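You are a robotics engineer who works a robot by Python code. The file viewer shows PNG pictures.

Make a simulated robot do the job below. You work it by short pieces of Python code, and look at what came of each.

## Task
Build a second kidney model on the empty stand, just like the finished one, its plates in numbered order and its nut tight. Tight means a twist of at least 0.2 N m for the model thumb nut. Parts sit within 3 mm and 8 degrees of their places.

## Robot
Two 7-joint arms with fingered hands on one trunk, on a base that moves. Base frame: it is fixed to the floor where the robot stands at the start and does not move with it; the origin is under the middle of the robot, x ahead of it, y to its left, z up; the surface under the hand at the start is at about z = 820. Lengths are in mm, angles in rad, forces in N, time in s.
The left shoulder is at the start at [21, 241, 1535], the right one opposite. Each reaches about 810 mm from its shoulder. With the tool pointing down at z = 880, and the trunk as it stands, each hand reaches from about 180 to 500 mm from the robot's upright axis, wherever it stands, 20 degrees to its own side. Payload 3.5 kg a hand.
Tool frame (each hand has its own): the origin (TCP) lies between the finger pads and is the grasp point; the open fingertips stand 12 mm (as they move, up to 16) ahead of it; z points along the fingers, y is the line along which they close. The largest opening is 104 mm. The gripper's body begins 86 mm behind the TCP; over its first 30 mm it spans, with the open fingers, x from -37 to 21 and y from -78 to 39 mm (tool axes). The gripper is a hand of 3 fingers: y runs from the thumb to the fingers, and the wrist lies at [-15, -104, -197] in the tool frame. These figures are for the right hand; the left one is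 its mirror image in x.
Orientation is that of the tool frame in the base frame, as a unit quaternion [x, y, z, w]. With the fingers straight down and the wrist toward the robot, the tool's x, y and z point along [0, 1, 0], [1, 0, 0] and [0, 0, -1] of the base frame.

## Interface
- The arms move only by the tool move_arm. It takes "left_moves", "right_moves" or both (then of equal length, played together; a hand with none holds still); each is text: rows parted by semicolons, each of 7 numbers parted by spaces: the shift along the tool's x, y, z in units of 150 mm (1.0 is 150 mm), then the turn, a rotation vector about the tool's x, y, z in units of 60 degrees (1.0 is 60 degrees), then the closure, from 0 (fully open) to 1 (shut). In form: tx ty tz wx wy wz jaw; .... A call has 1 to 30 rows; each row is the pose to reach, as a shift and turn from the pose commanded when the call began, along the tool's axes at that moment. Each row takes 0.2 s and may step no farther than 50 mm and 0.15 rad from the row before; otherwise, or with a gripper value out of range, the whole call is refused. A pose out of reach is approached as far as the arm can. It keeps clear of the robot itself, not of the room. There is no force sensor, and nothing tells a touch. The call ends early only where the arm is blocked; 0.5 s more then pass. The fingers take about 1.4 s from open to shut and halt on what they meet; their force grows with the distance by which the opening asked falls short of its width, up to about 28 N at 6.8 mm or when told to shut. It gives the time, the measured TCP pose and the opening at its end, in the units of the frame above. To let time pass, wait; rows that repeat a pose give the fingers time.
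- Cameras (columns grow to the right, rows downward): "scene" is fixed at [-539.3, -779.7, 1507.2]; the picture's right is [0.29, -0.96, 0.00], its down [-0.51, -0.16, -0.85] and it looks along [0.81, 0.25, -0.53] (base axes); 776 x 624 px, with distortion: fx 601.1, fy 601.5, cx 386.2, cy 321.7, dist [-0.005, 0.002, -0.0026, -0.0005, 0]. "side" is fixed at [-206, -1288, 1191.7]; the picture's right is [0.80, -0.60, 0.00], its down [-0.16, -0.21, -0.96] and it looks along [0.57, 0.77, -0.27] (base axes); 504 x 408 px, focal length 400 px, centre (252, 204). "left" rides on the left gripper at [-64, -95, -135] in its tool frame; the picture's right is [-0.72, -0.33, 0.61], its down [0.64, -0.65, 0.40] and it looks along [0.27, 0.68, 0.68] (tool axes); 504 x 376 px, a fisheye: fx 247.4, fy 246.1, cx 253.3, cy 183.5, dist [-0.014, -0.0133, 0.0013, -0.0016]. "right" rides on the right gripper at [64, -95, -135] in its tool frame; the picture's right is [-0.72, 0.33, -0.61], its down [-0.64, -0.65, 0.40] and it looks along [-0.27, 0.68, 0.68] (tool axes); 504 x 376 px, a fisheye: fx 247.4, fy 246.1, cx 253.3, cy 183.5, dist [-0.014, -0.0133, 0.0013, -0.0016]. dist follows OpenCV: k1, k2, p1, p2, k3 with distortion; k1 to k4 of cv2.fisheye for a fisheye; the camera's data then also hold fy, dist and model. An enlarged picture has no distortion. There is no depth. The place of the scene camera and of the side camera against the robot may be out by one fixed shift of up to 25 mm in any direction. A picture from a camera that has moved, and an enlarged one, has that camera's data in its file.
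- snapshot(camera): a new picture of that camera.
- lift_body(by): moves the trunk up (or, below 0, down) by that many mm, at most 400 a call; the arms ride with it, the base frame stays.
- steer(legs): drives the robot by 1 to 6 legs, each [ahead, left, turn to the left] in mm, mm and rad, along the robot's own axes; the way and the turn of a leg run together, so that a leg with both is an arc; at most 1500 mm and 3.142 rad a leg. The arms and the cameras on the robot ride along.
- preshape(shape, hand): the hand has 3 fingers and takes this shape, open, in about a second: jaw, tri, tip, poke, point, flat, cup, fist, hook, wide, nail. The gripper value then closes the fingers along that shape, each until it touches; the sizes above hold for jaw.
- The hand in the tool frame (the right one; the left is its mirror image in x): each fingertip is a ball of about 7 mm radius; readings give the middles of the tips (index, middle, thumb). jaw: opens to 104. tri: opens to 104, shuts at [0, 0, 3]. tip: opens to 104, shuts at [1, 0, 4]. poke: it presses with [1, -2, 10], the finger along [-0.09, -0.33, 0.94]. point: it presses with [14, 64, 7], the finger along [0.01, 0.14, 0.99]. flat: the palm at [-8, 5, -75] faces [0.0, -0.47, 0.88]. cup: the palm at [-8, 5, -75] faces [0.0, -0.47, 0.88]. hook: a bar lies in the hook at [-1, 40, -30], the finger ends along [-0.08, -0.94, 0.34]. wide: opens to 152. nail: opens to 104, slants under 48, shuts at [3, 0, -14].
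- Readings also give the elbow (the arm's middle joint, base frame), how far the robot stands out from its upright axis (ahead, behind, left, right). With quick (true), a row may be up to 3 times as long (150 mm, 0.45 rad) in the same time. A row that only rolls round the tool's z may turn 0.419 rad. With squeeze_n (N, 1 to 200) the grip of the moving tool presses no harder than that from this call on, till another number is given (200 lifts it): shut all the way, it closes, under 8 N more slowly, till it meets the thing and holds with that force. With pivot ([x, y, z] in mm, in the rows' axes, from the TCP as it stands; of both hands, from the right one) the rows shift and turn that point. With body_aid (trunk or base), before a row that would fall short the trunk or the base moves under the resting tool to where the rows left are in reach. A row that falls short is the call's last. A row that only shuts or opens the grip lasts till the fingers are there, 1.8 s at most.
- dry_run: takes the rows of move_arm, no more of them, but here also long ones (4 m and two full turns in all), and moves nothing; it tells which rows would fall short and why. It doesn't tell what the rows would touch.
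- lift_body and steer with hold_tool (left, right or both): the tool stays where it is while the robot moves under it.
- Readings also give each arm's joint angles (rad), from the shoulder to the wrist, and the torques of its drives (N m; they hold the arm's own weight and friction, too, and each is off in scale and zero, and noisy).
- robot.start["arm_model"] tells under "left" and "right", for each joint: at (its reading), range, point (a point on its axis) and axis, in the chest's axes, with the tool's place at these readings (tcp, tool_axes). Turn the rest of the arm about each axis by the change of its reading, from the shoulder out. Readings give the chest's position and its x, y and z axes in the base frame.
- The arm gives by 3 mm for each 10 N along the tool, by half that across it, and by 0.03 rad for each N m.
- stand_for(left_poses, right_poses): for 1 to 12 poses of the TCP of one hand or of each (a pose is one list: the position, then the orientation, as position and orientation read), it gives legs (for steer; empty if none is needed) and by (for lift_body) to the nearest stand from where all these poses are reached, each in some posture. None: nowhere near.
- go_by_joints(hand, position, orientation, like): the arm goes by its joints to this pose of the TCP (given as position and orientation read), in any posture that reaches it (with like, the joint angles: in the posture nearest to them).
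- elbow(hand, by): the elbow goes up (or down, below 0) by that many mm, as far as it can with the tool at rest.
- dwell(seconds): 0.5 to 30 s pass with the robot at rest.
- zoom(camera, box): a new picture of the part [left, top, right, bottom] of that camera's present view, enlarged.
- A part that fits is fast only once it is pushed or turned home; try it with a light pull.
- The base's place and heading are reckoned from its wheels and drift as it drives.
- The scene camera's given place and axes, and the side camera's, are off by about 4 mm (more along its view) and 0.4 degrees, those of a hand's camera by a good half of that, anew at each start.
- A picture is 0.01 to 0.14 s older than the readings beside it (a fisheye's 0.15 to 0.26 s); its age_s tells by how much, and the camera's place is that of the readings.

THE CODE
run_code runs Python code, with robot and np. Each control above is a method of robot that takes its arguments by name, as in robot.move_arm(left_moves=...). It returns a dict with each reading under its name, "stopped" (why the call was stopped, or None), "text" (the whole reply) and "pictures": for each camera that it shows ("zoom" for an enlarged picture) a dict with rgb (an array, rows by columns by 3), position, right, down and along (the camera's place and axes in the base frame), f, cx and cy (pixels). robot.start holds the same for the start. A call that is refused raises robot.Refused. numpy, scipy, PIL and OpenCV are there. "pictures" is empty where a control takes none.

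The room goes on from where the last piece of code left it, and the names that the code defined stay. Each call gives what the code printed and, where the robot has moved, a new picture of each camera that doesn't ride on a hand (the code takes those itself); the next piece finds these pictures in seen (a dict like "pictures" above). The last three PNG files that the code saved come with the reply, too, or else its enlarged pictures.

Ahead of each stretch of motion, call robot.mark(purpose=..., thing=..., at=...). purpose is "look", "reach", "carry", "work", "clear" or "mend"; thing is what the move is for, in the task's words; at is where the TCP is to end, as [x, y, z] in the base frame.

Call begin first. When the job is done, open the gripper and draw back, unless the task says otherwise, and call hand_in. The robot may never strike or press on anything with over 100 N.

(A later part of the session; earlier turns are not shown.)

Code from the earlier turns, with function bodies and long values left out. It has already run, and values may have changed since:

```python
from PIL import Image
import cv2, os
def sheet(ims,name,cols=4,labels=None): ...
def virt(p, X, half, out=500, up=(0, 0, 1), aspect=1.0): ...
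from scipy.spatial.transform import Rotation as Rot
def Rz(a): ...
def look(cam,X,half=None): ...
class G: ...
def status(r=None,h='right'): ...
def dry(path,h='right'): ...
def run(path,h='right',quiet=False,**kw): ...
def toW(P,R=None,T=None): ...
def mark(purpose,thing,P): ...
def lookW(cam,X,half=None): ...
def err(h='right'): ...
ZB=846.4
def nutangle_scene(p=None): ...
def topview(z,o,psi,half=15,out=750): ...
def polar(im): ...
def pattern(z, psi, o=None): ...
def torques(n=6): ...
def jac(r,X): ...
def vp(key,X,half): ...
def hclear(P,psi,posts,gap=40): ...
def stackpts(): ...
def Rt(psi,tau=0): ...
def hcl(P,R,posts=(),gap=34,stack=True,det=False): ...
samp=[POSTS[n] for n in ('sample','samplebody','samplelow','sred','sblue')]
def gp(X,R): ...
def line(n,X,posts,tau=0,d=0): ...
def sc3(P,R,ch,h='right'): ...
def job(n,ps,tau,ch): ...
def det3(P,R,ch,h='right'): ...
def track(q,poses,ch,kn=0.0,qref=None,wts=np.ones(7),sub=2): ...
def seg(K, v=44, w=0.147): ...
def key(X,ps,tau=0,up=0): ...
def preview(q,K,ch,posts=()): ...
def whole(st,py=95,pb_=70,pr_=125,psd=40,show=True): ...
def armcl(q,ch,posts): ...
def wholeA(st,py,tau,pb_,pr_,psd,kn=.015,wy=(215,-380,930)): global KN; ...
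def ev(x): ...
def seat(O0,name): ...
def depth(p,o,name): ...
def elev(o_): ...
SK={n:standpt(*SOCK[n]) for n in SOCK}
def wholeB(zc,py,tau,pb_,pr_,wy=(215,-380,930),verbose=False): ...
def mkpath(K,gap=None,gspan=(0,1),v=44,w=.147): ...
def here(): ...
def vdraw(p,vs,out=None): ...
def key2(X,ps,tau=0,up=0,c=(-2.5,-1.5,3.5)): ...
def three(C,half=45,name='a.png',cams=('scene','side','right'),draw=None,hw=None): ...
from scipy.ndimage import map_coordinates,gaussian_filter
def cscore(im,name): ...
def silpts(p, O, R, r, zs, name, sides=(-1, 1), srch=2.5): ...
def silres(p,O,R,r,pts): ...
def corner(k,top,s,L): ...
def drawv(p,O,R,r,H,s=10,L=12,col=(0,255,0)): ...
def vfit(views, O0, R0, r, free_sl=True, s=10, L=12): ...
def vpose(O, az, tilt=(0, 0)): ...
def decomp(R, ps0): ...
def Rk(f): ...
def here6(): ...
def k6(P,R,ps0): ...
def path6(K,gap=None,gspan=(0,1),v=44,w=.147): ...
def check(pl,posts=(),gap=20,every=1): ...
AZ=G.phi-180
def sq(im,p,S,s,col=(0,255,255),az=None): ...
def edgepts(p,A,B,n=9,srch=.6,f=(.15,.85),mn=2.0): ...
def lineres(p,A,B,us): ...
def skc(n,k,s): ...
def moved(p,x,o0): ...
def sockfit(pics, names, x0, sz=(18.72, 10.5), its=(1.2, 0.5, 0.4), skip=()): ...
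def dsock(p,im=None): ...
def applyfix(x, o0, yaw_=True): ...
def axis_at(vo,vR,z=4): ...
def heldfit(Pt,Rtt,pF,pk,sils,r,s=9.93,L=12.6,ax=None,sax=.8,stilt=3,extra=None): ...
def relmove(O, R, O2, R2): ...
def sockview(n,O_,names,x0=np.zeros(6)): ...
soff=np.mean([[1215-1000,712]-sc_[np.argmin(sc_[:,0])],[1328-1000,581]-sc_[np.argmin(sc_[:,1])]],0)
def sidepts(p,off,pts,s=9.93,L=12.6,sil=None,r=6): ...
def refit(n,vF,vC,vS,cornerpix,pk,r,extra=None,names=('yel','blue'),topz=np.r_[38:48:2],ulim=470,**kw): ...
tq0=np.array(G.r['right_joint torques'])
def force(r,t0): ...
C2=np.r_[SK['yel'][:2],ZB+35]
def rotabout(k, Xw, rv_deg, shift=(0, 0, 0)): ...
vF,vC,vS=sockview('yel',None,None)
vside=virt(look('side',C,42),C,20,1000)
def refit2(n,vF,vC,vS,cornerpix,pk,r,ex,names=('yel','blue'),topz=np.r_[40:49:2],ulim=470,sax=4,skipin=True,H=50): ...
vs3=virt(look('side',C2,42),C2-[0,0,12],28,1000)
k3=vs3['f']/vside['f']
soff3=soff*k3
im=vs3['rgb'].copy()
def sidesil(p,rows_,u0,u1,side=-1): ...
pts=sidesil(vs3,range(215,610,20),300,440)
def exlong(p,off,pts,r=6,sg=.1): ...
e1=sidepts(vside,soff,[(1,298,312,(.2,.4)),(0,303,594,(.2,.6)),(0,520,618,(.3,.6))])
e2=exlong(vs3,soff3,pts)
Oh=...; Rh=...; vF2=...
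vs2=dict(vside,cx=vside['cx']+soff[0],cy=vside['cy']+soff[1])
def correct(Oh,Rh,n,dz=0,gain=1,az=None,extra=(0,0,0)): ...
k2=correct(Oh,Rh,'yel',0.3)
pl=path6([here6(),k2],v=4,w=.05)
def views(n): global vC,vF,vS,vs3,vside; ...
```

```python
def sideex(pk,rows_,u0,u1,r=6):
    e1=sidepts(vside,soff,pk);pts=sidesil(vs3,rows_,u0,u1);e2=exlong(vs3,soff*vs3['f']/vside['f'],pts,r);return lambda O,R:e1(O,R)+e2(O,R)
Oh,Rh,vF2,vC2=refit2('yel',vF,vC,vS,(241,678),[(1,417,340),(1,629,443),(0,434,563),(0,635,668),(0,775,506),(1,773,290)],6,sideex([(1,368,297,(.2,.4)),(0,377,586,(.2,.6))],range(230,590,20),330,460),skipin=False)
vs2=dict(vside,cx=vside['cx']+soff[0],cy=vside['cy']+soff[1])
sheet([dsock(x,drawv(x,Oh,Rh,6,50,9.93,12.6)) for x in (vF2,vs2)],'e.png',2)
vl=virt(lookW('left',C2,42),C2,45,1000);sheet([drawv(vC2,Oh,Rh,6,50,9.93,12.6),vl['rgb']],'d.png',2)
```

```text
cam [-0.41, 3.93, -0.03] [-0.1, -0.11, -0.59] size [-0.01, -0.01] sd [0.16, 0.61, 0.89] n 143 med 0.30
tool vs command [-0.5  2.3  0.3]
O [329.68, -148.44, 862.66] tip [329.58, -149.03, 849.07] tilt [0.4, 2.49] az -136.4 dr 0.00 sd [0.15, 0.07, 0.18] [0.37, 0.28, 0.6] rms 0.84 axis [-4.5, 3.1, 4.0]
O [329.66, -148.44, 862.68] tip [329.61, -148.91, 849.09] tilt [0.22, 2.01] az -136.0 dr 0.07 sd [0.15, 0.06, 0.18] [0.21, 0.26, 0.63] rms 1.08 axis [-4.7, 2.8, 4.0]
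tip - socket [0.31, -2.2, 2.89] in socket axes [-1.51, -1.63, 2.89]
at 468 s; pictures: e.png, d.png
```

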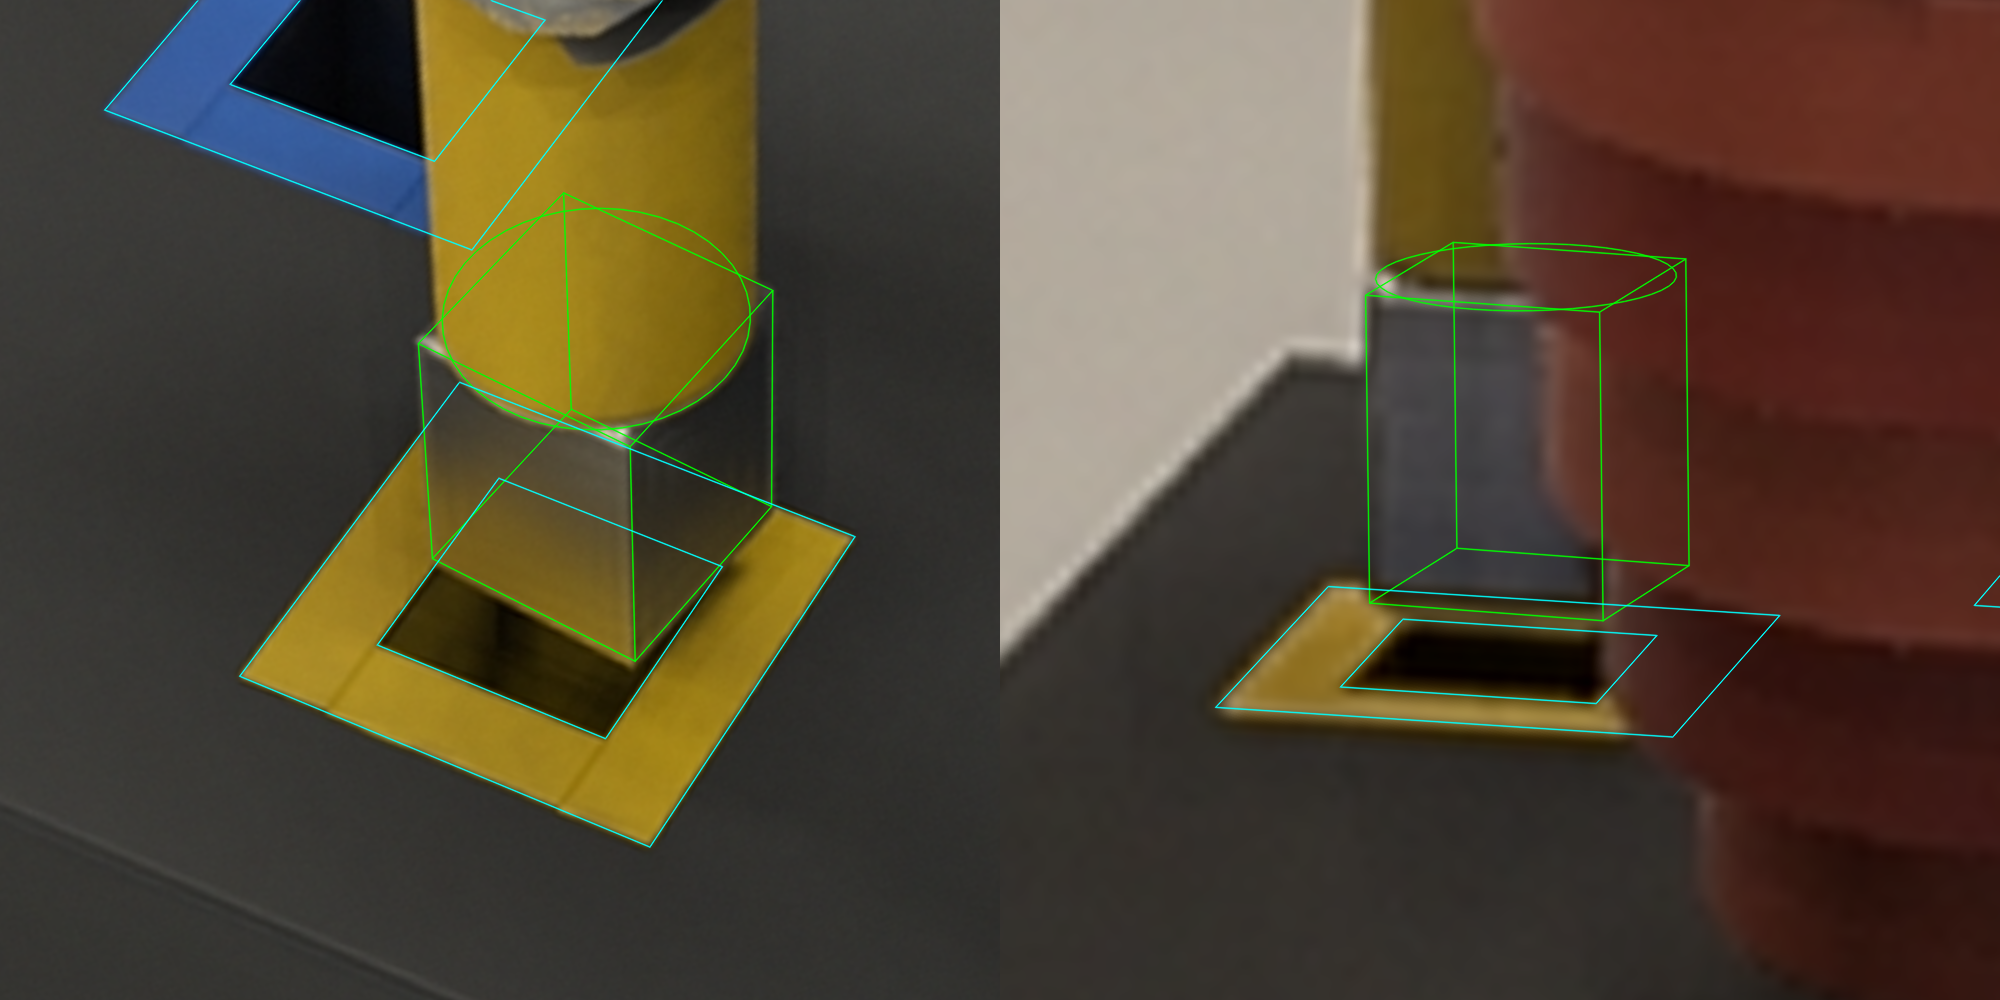

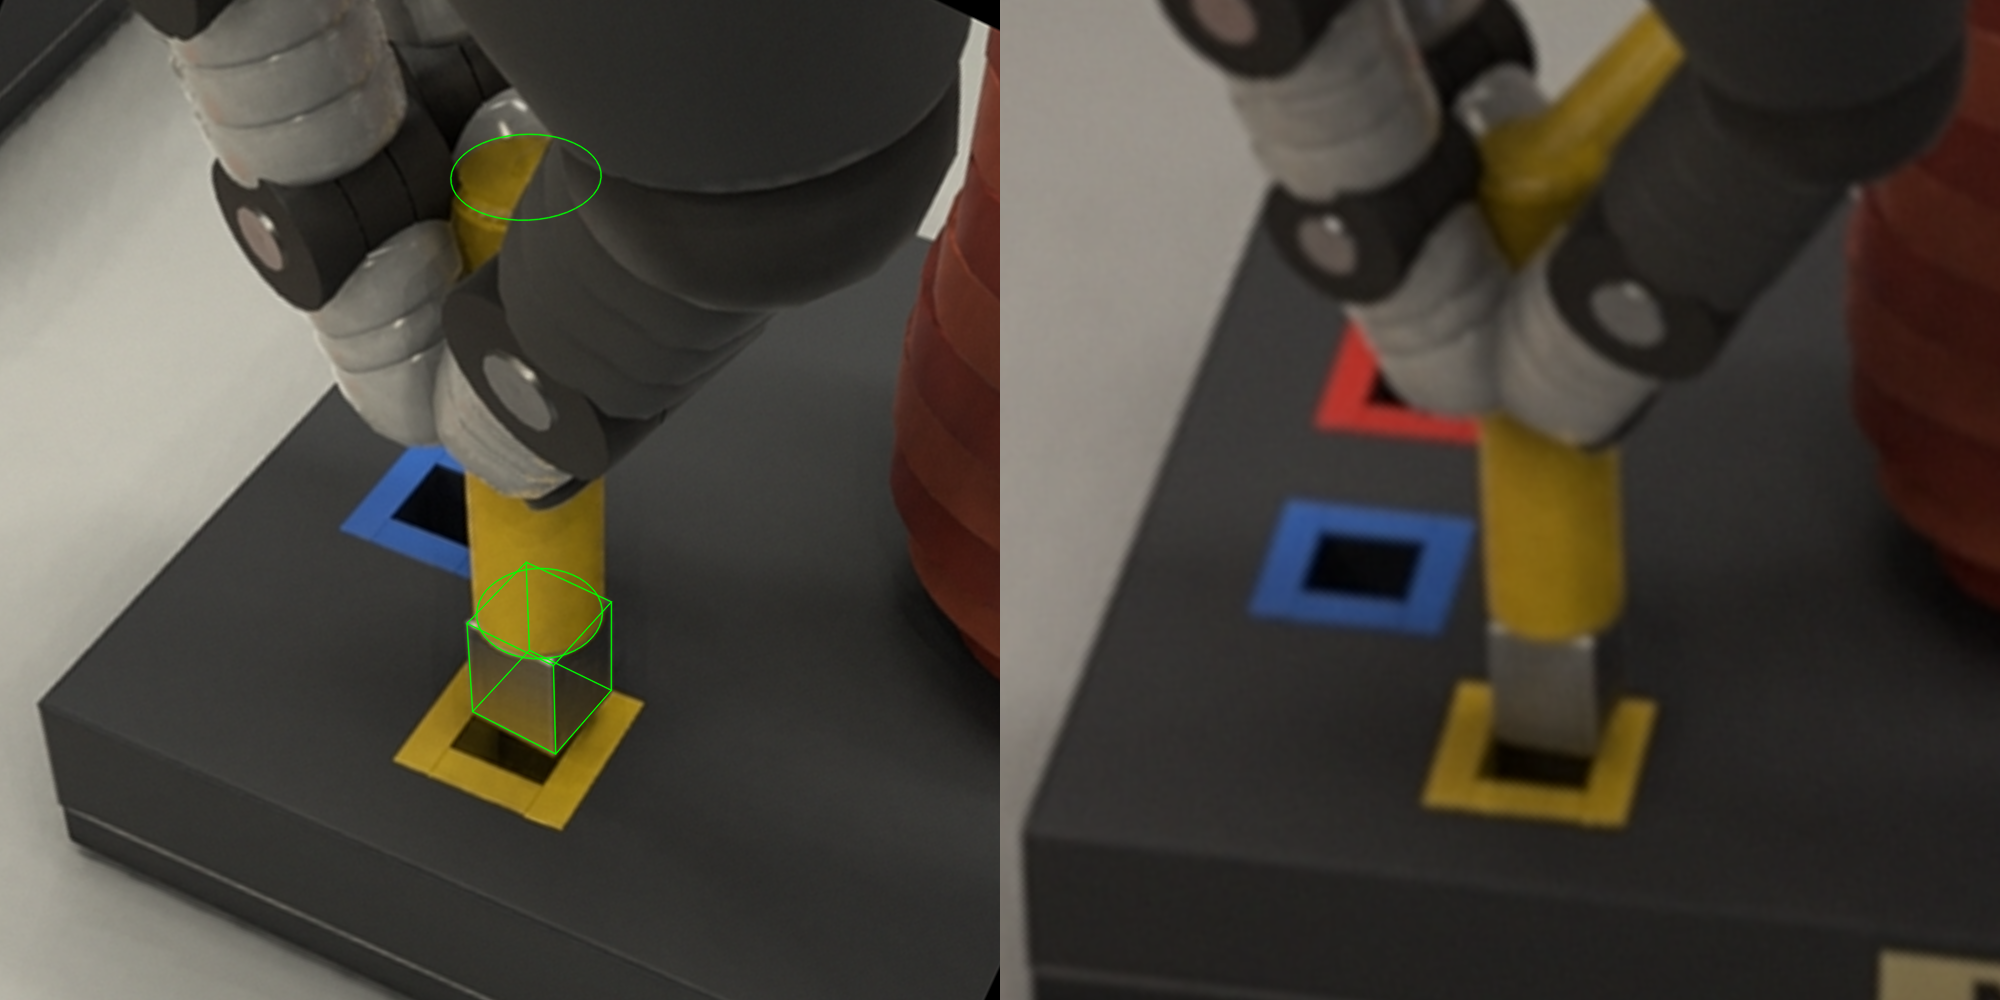

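```python
tip=Oh-Rh[:,2]*13.4
k2=rotabout(here6(),tip-G.dP,[1.0,0,7.0],[-.3,2.2,-1.2]);print(k2-here6())
pl=path6([here6(),k2],v=6,w=.15);print(len(pl),hcl(*toW(*pl[-1][:2]),samp,20,det=True))
run(pl[-1:],quiet=True,squeeze_n=8);status();print(err(),force(G.r,tq0))
views('yel')
```

```text
[-0.8  0.7 -1.1  6.9  0.9 -0.5]
1 (15.857455226754276, 11)
t 468.2 stop None P [ 318.2 -136.5  895.9] yaw 33.54 tilt [11.76, -0.56] gap 1.3 tips [[6.6, 3.0, 2.4], [-12.2, 8.3, 3.9], [0.0, -5.9, 2.0]] 
   q [0.466, 0.148, -0.867, 1.374, -0.237, -1.019, 0.822] elb [98.6, -463.3, 1101.3] chest [-163.1, -297.2, 1370.2] base [-175.2, -304.3, 0.454]
(array([ 3. , -0.6,  0.1]), array([-0.2, -0.5, -0.3])) [ 0.2 -2.6  0.2]
at 468 s; pictures: scene, side, d.png
```

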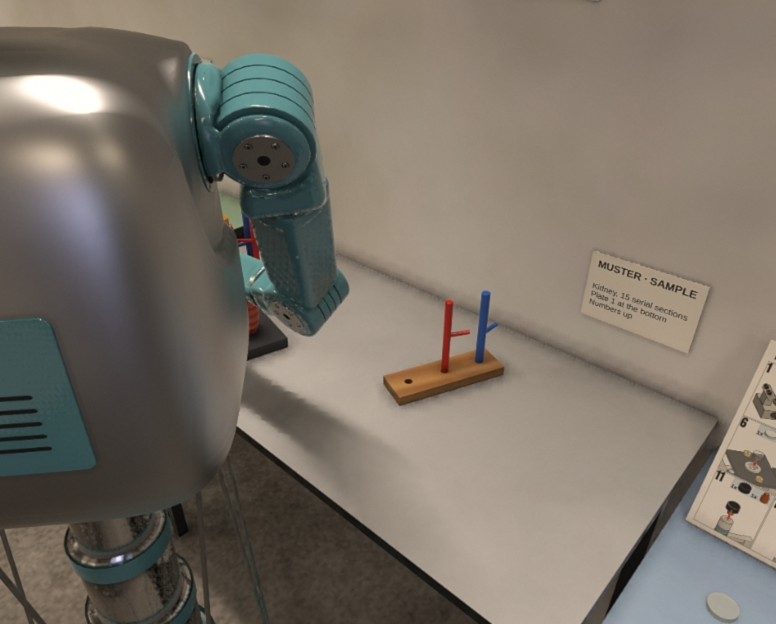

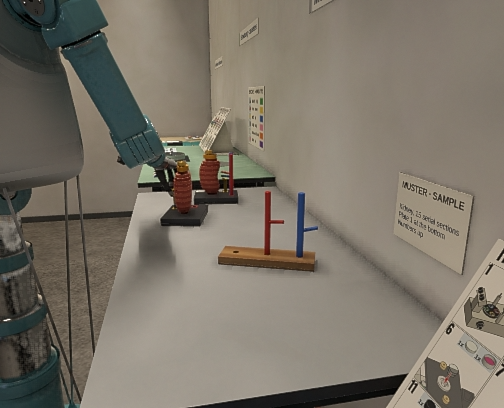

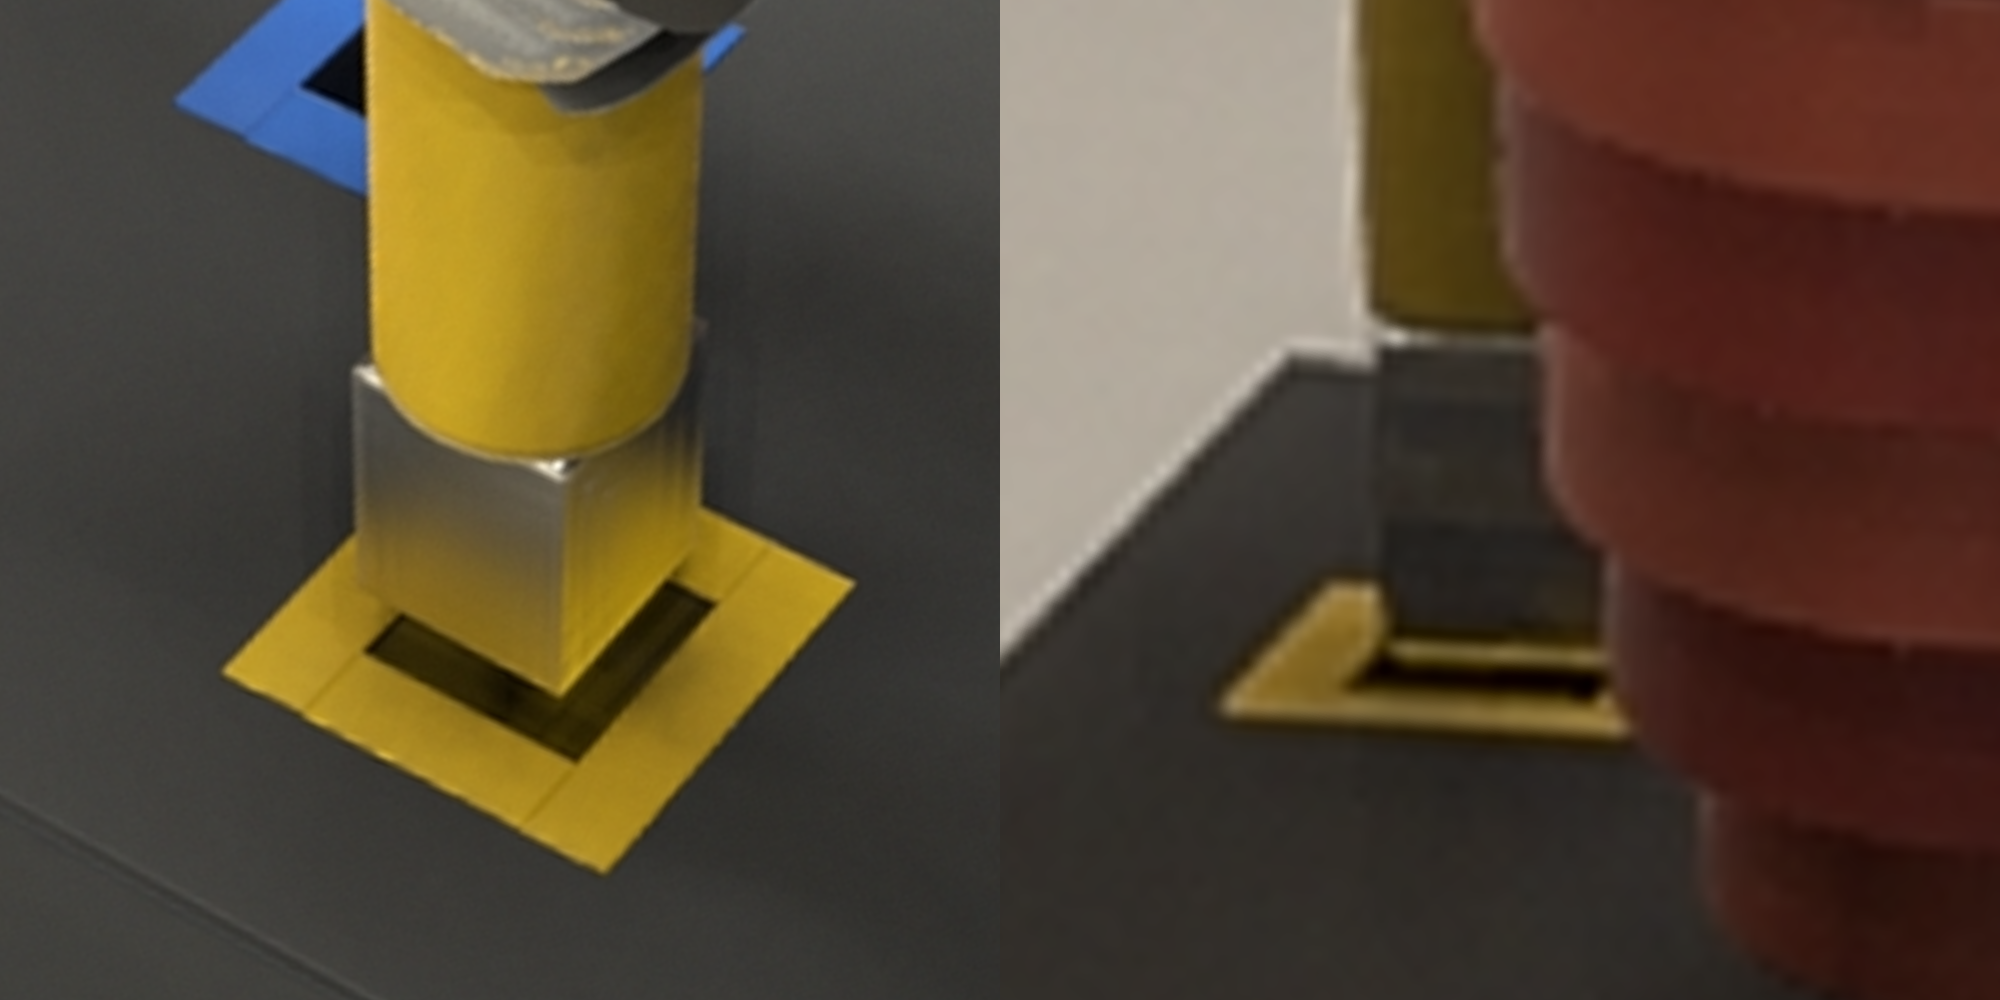

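```python
Oh,Rh,vF2,vC2=refit2('yel',vF,vC,vS,(221,669),[(1,353,372),(1,564,476),(0,358,588),(0,561,695),(1,706,322)],6,sideex([(1,375,340,(.25,.4)),(0,386,634,(.2,.6))],range(240,610,20),320,460),skipin=False)
vs2=dict(vside,cx=vside['cx']+soff[0],cy=vside['cy']+soff[1])
sheet([dsock(x,drawv(x,Oh,Rh,6,50,9.93,12.6)) for x in (vF2,vs2)],'e.png',2)
```

```text
cam [-0.3, 5.59, 0.01] [0.01, -0.26, -1.58] size [0.03, 0.05] sd [0.25, 0.54, 1.13] n 102 med 0.21
tool vs command [-0.   1.8  0.6]
O [330.53, -146.29, 861.47] tip [330.96, -146.33, 847.88] tilt [-1.82, 0.17] az -128.5 dr 0.00 sd [0.19, 0.07, 0.23] [0.44, 0.35, 0.74] rms 0.98 axis [-4.3, 2.7, 4.0]
O [330.48, -146.28, 861.51] tip [330.99, -146.16, 847.92] tilt [-2.12, -0.53] az -127.7 dr 0.08 sd [0.18, 0.06, 0.22] [0.21, 0.3, 0.84] rms 1.06 axis [-4.5, 2.3, 4.0]
tip - socket [1.69, 0.55, 1.72] in socket axes [1.49, -0.97, 1.72]
at 468 s; pictures: e.png
```

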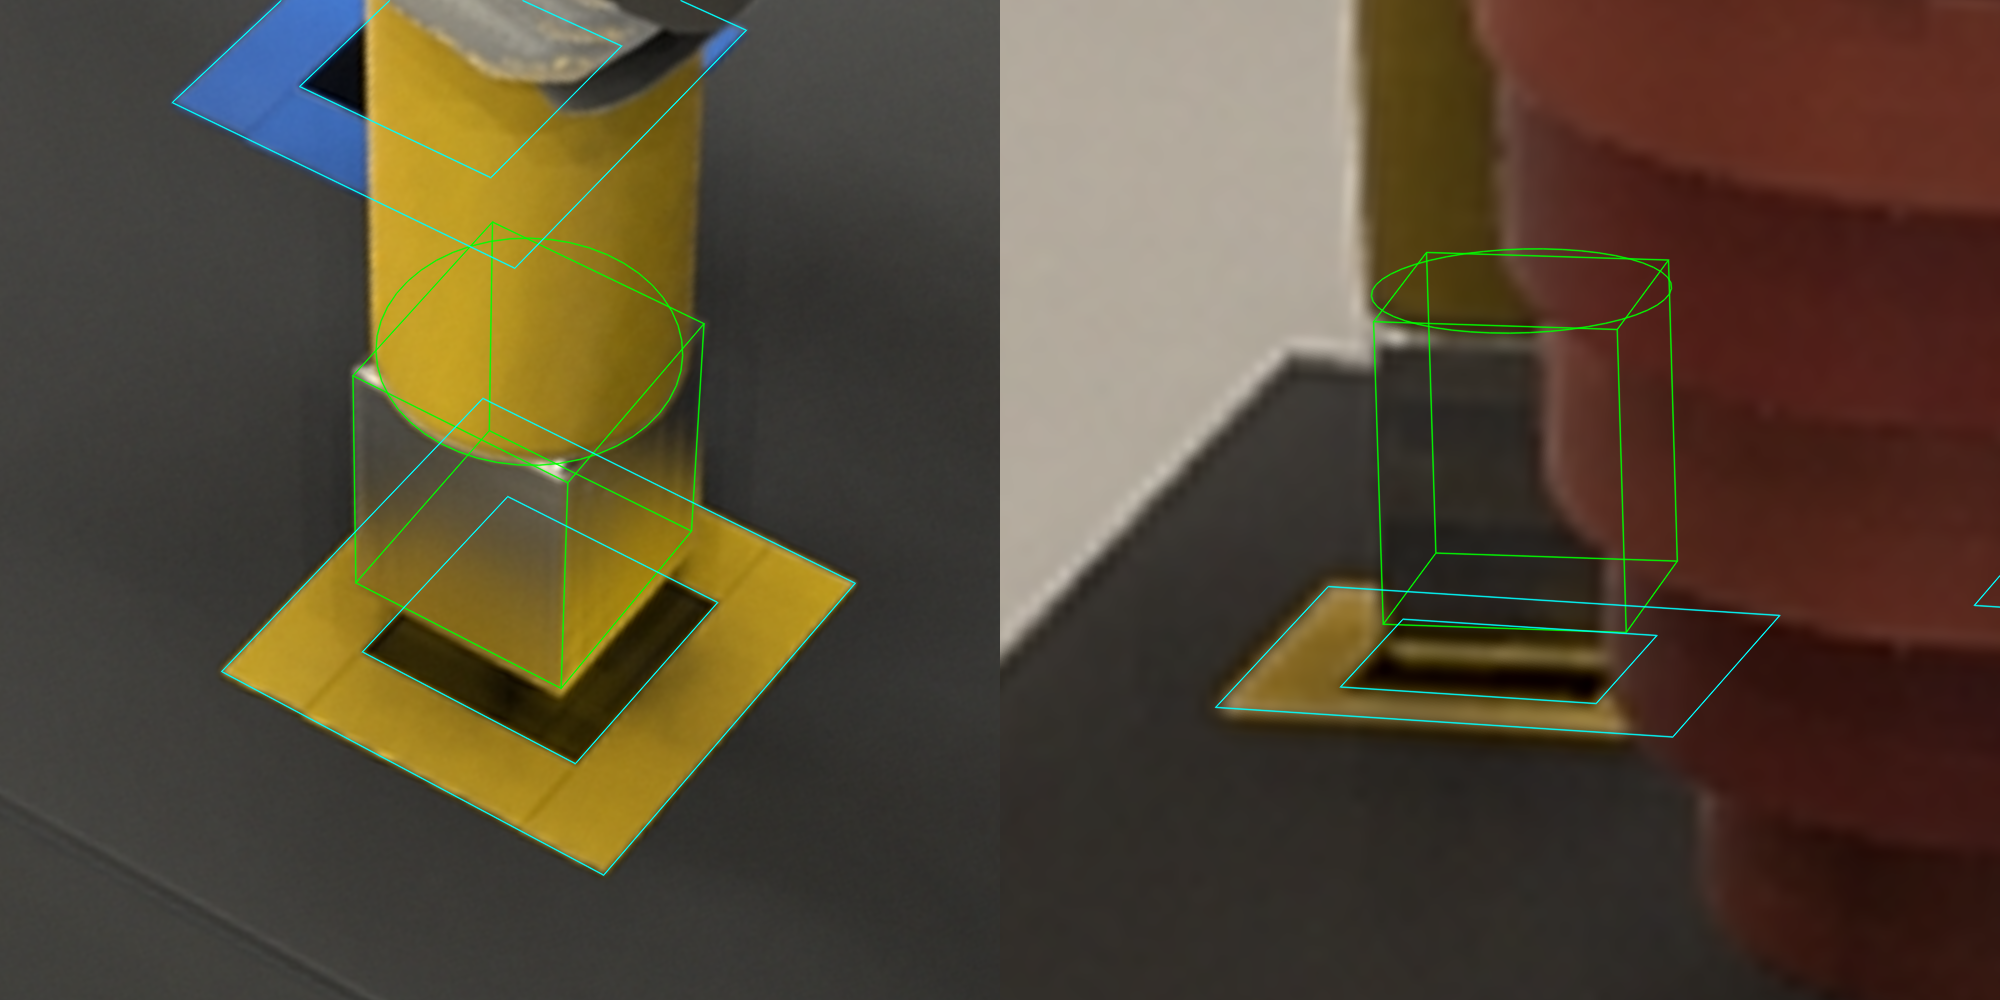

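```python
tip=Oh-Rh[:,2]*13.4
k2=rotabout(here6(),tip-G.dP,[-.3,1.3,-.8],[-1.6,-.7,-1.0]);print(k2-here6())
pl=path6([here6(),k2],v=6,w=.15);mark('work','yellow vessel',k2[:3]-[0,0,15])
run(pl[-1:]*2,quiet=True);status();print(err(),force(G.r,tq0))
views('yel')
```

```text
[-0.4 -0.4 -0.9 -0.7  0.4  1.3]
t 468.8 stop None P [ 317.1 -136.5  895.8] yaw 32.53 tilt [10.4, -0.54] gap 1.6 tips [[5.6, 4.2, 2.9], [-11.3, 9.3, 4.5], [0.0, -5.9, 2.0]] 
   q [0.473, 0.143, -0.857, 1.367, -0.215, -1.033, 0.817] elb [97.6, -462.4, 1103.9] chest [-163.2, -296.8, 1370.2] base [-175.2, -304.2, 0.454]
(array([ 2.3, -0.2,  0.8]), array([ 0.3, -0.4, -0.4])) [-1.7 -3.3  1. ]
at 469 s; pictures: scene, side, d.png
```

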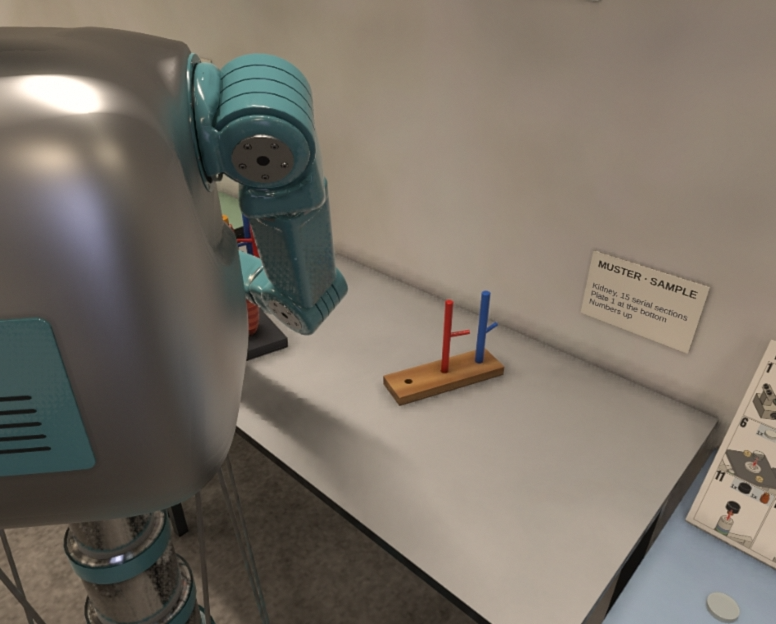

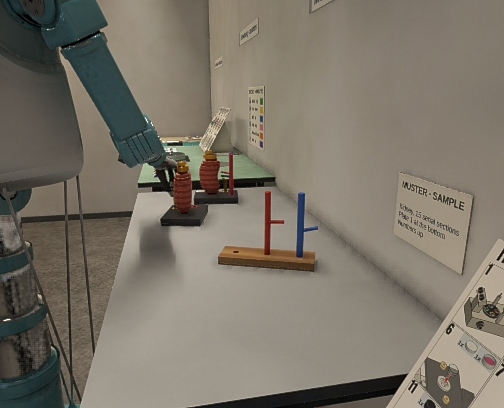

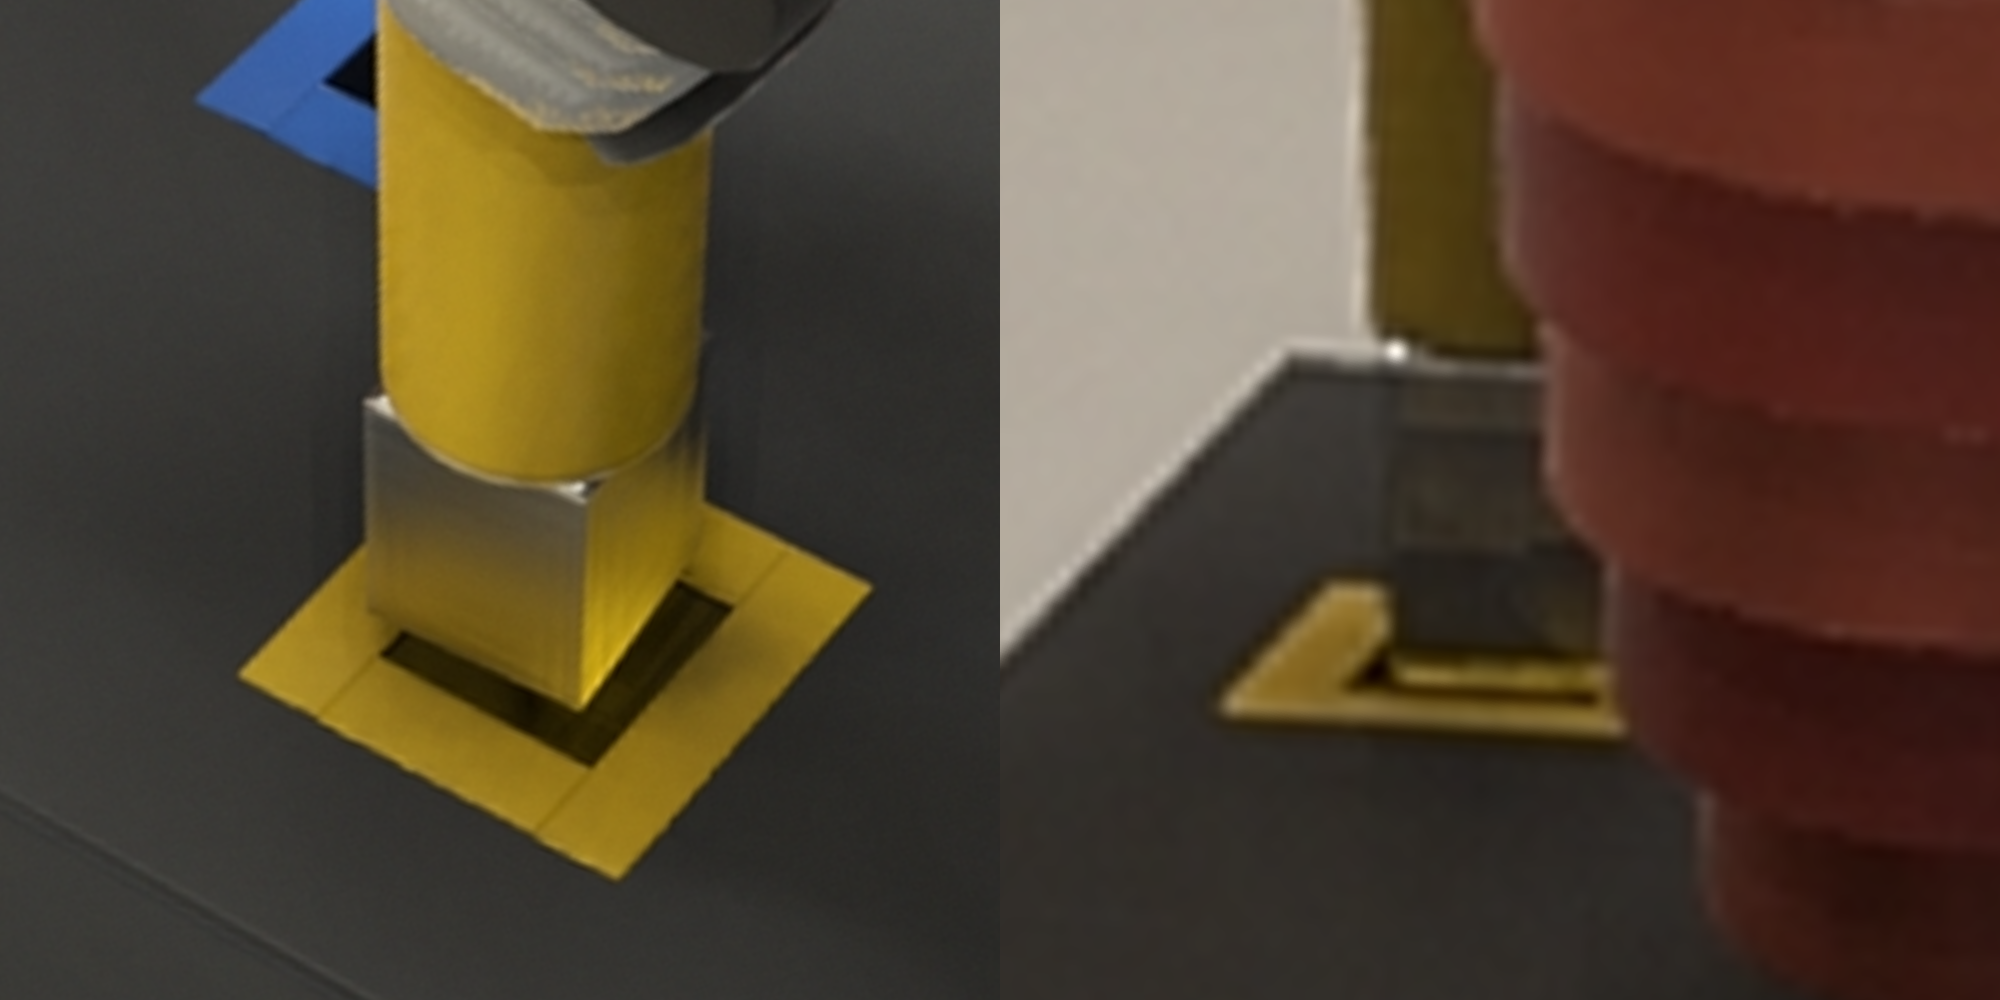

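```python
Oh,Rh,vF2,vC2=refit2('yel',vF,vC,vS,(238,674),[(1,364,402),(1,585,502),(0,368,607),(0,581,710),(1,708,335)],6,sideex([(1,383,360,(.3,.4)),(0,391,648,(.2,.6))],range(250,620,20),320,460),skipin=False)
vs2=dict(vside,cx=vside['cx']+soff[0],cy=vside['cy']+soff[1])
sheet([dsock(x,drawv(x,Oh,Rh,6,50,9.93,12.6)) for x in (vF2,vs2)],'e.png',2)
```

```text
cam [-0.96, 0.88, -0.33] [0.48, -0.48, -0.01] size [0.04, 0.08] sd [0.29, 0.83, 1.29] n 97 med 0.38
tool vs command [0.  1.8 0.7]
O [330.67, -146.1, 860.55] tip [331.11, -145.95, 846.96] tilt [-1.85, -0.63] az -124.0 dr 0.00 sd [0.14, 0.06, 0.17] [0.41, 0.29, 0.64] rms 0.69 axis [-4.6, 3.1, 4.0]
O [330.64, -146.11, 860.58] tip [331.13, -145.84, 846.99] tilt [-2.05, -1.14] az -123.6 dr 0.10 sd [0.13, 0.05, 0.16] [0.17, 0.24, 0.61] rms 0.87 axis [-4.8, 2.9, 4.0]
tip - socket [1.83, 0.87, 0.79] in socket axes [1.83, -0.87, 0.79]
at 469 s; pictures: e.png
```

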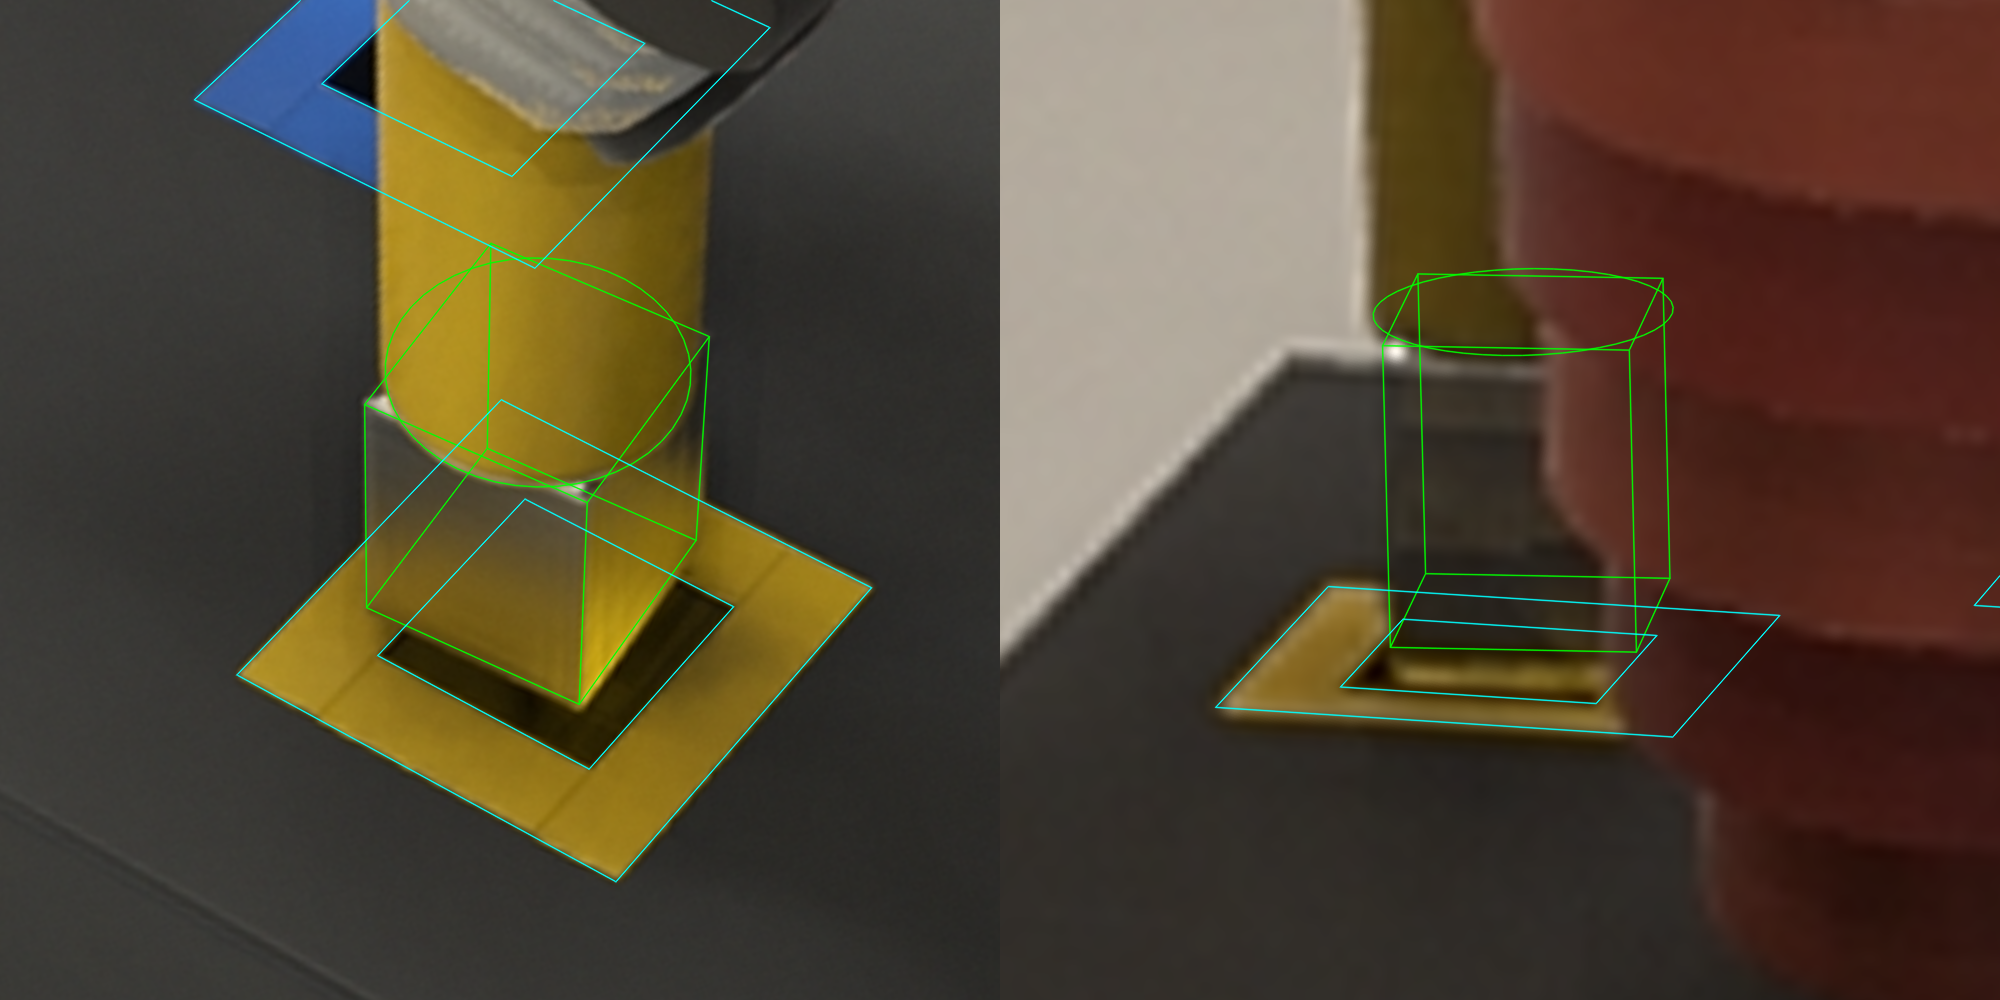

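```python
tip=Oh-Rh[:,2]*13.4
k2=rotabout(here6(),tip-G.dP,[-.7,1.3,-5.5],[-1.85,-.9,0.2]);print(k2-here6())
pl=path6([here6(),k2],v=6,w=.15)
run(pl[-1:]*2,quiet=True);status();print(err(),force(G.r,tq0))
views('yel')
```

```text
[-0.5  0.3  0.3 -5.3 -0.   1.5]
t 469.4 stop None P [ 315.4 -137.7  894.8] yaw 26.80 tilt [9.05, -2.52] gap 0.9 tips [[5.8, 5.4, 3.3], [-10.7, 8.0, 4.1], [-0.7, -8.3, 3.9]] 
   q [0.487, 0.099, -0.853, 1.33, -0.248, -1.117, 0.887] elb [93.3, -449.0, 1106.8] chest [-163.4, -296.6, 1370.9] base [-175.2, -304.2, 0.454]
(array([ 1.1, -1.7, -0.5]), array([-0.1, -0.5, -0.6])) [ 1.6 -0.3 -2.7]
at 469 s; pictures: scene, side, d.png
```

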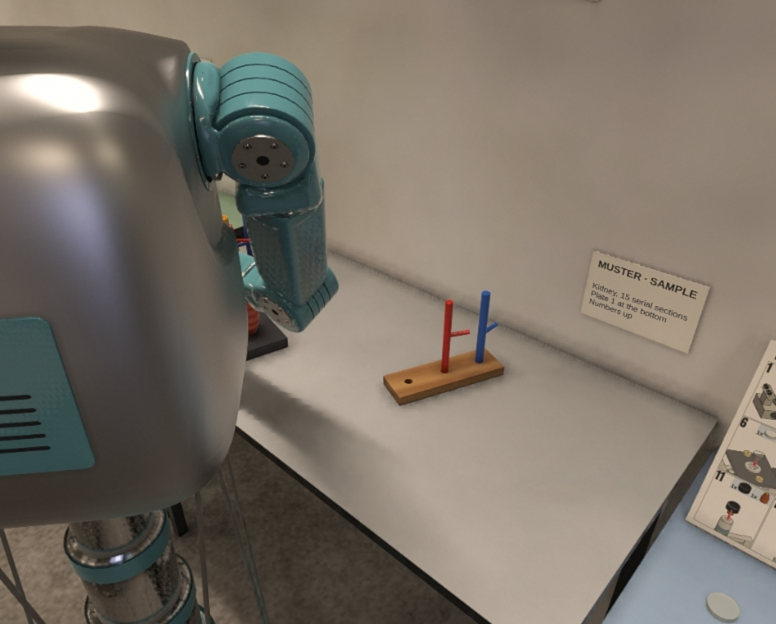

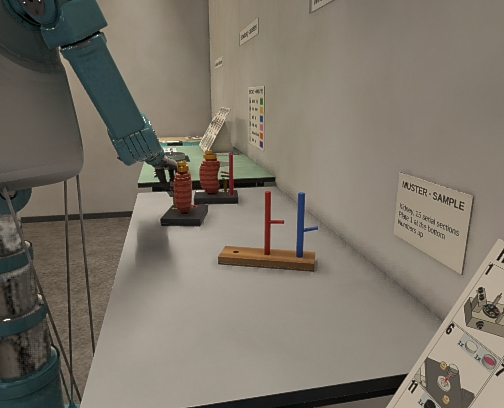

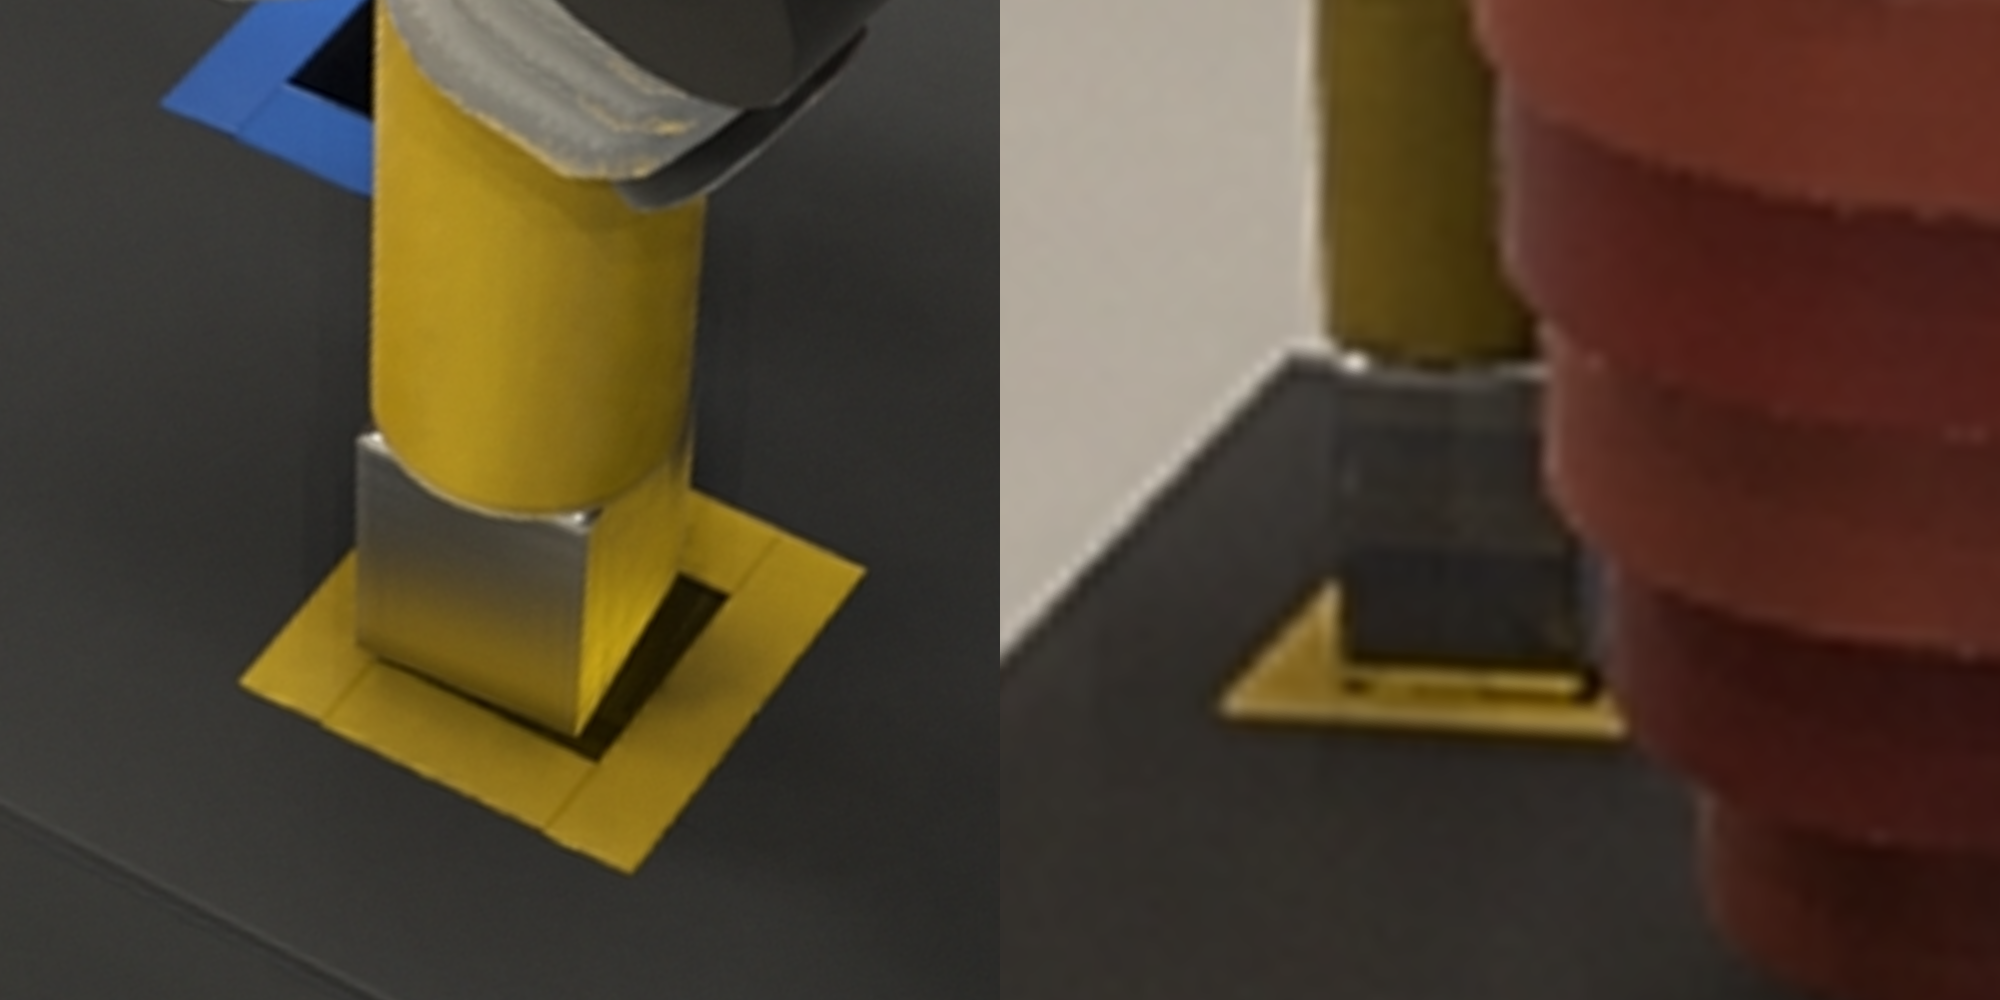

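```python
Oh,Rh,vF2,vC2=refit2('yel',vF,vC,vS,(238,683),[(1,357,440),(1,587,533),(0,357,642),(0,578,737)],6,sideex([(1,335,370,(.3,.4)),(0,343,657,(.2,.6))],range(260,630,20),290,440),skipin=False)
vs2=dict(vside,cx=vside['cx']+soff[0],cy=vside['cy']+soff[1])
sheet([dsock(x,drawv(x,Oh,Rh,6,50,9.93,12.6)) for x in (vF2,vs2)],'e.png',2)
```

```text
cam [-3.04, -8.24, -0.09] [0.74, -0.65, 3.43] size [0.07, 0.1] sd [0.24, 0.67, 1.29] n 110 med 0.29
tool vs command [-0.6  1.2  1.2]
O [328.71, -145.73, 860.83] tip [329.27, -145.35, 847.25] tilt [-2.35, -1.58] az -123.4 dr 0.00 sd [0.13, 0.09, 0.22] [0.44, 0.31, 0.97] rms 0.81 axis [-3.9, 2.4, 4.0]
O [328.68, -145.69, 860.87] tip [329.33, -145.1, 847.3] tilt [-2.73, -2.49] az -122.4 dr 0.09 sd [0.13, 0.06, 0.23] [0.18, 0.26, 0.99] rms 0.83 axis [-4.2, 1.9, 4.0]
tip - socket [0.03, 1.6, 1.1] in socket axes [1.26, 0.99, 1.1]
at 469 s; pictures: e.png
```

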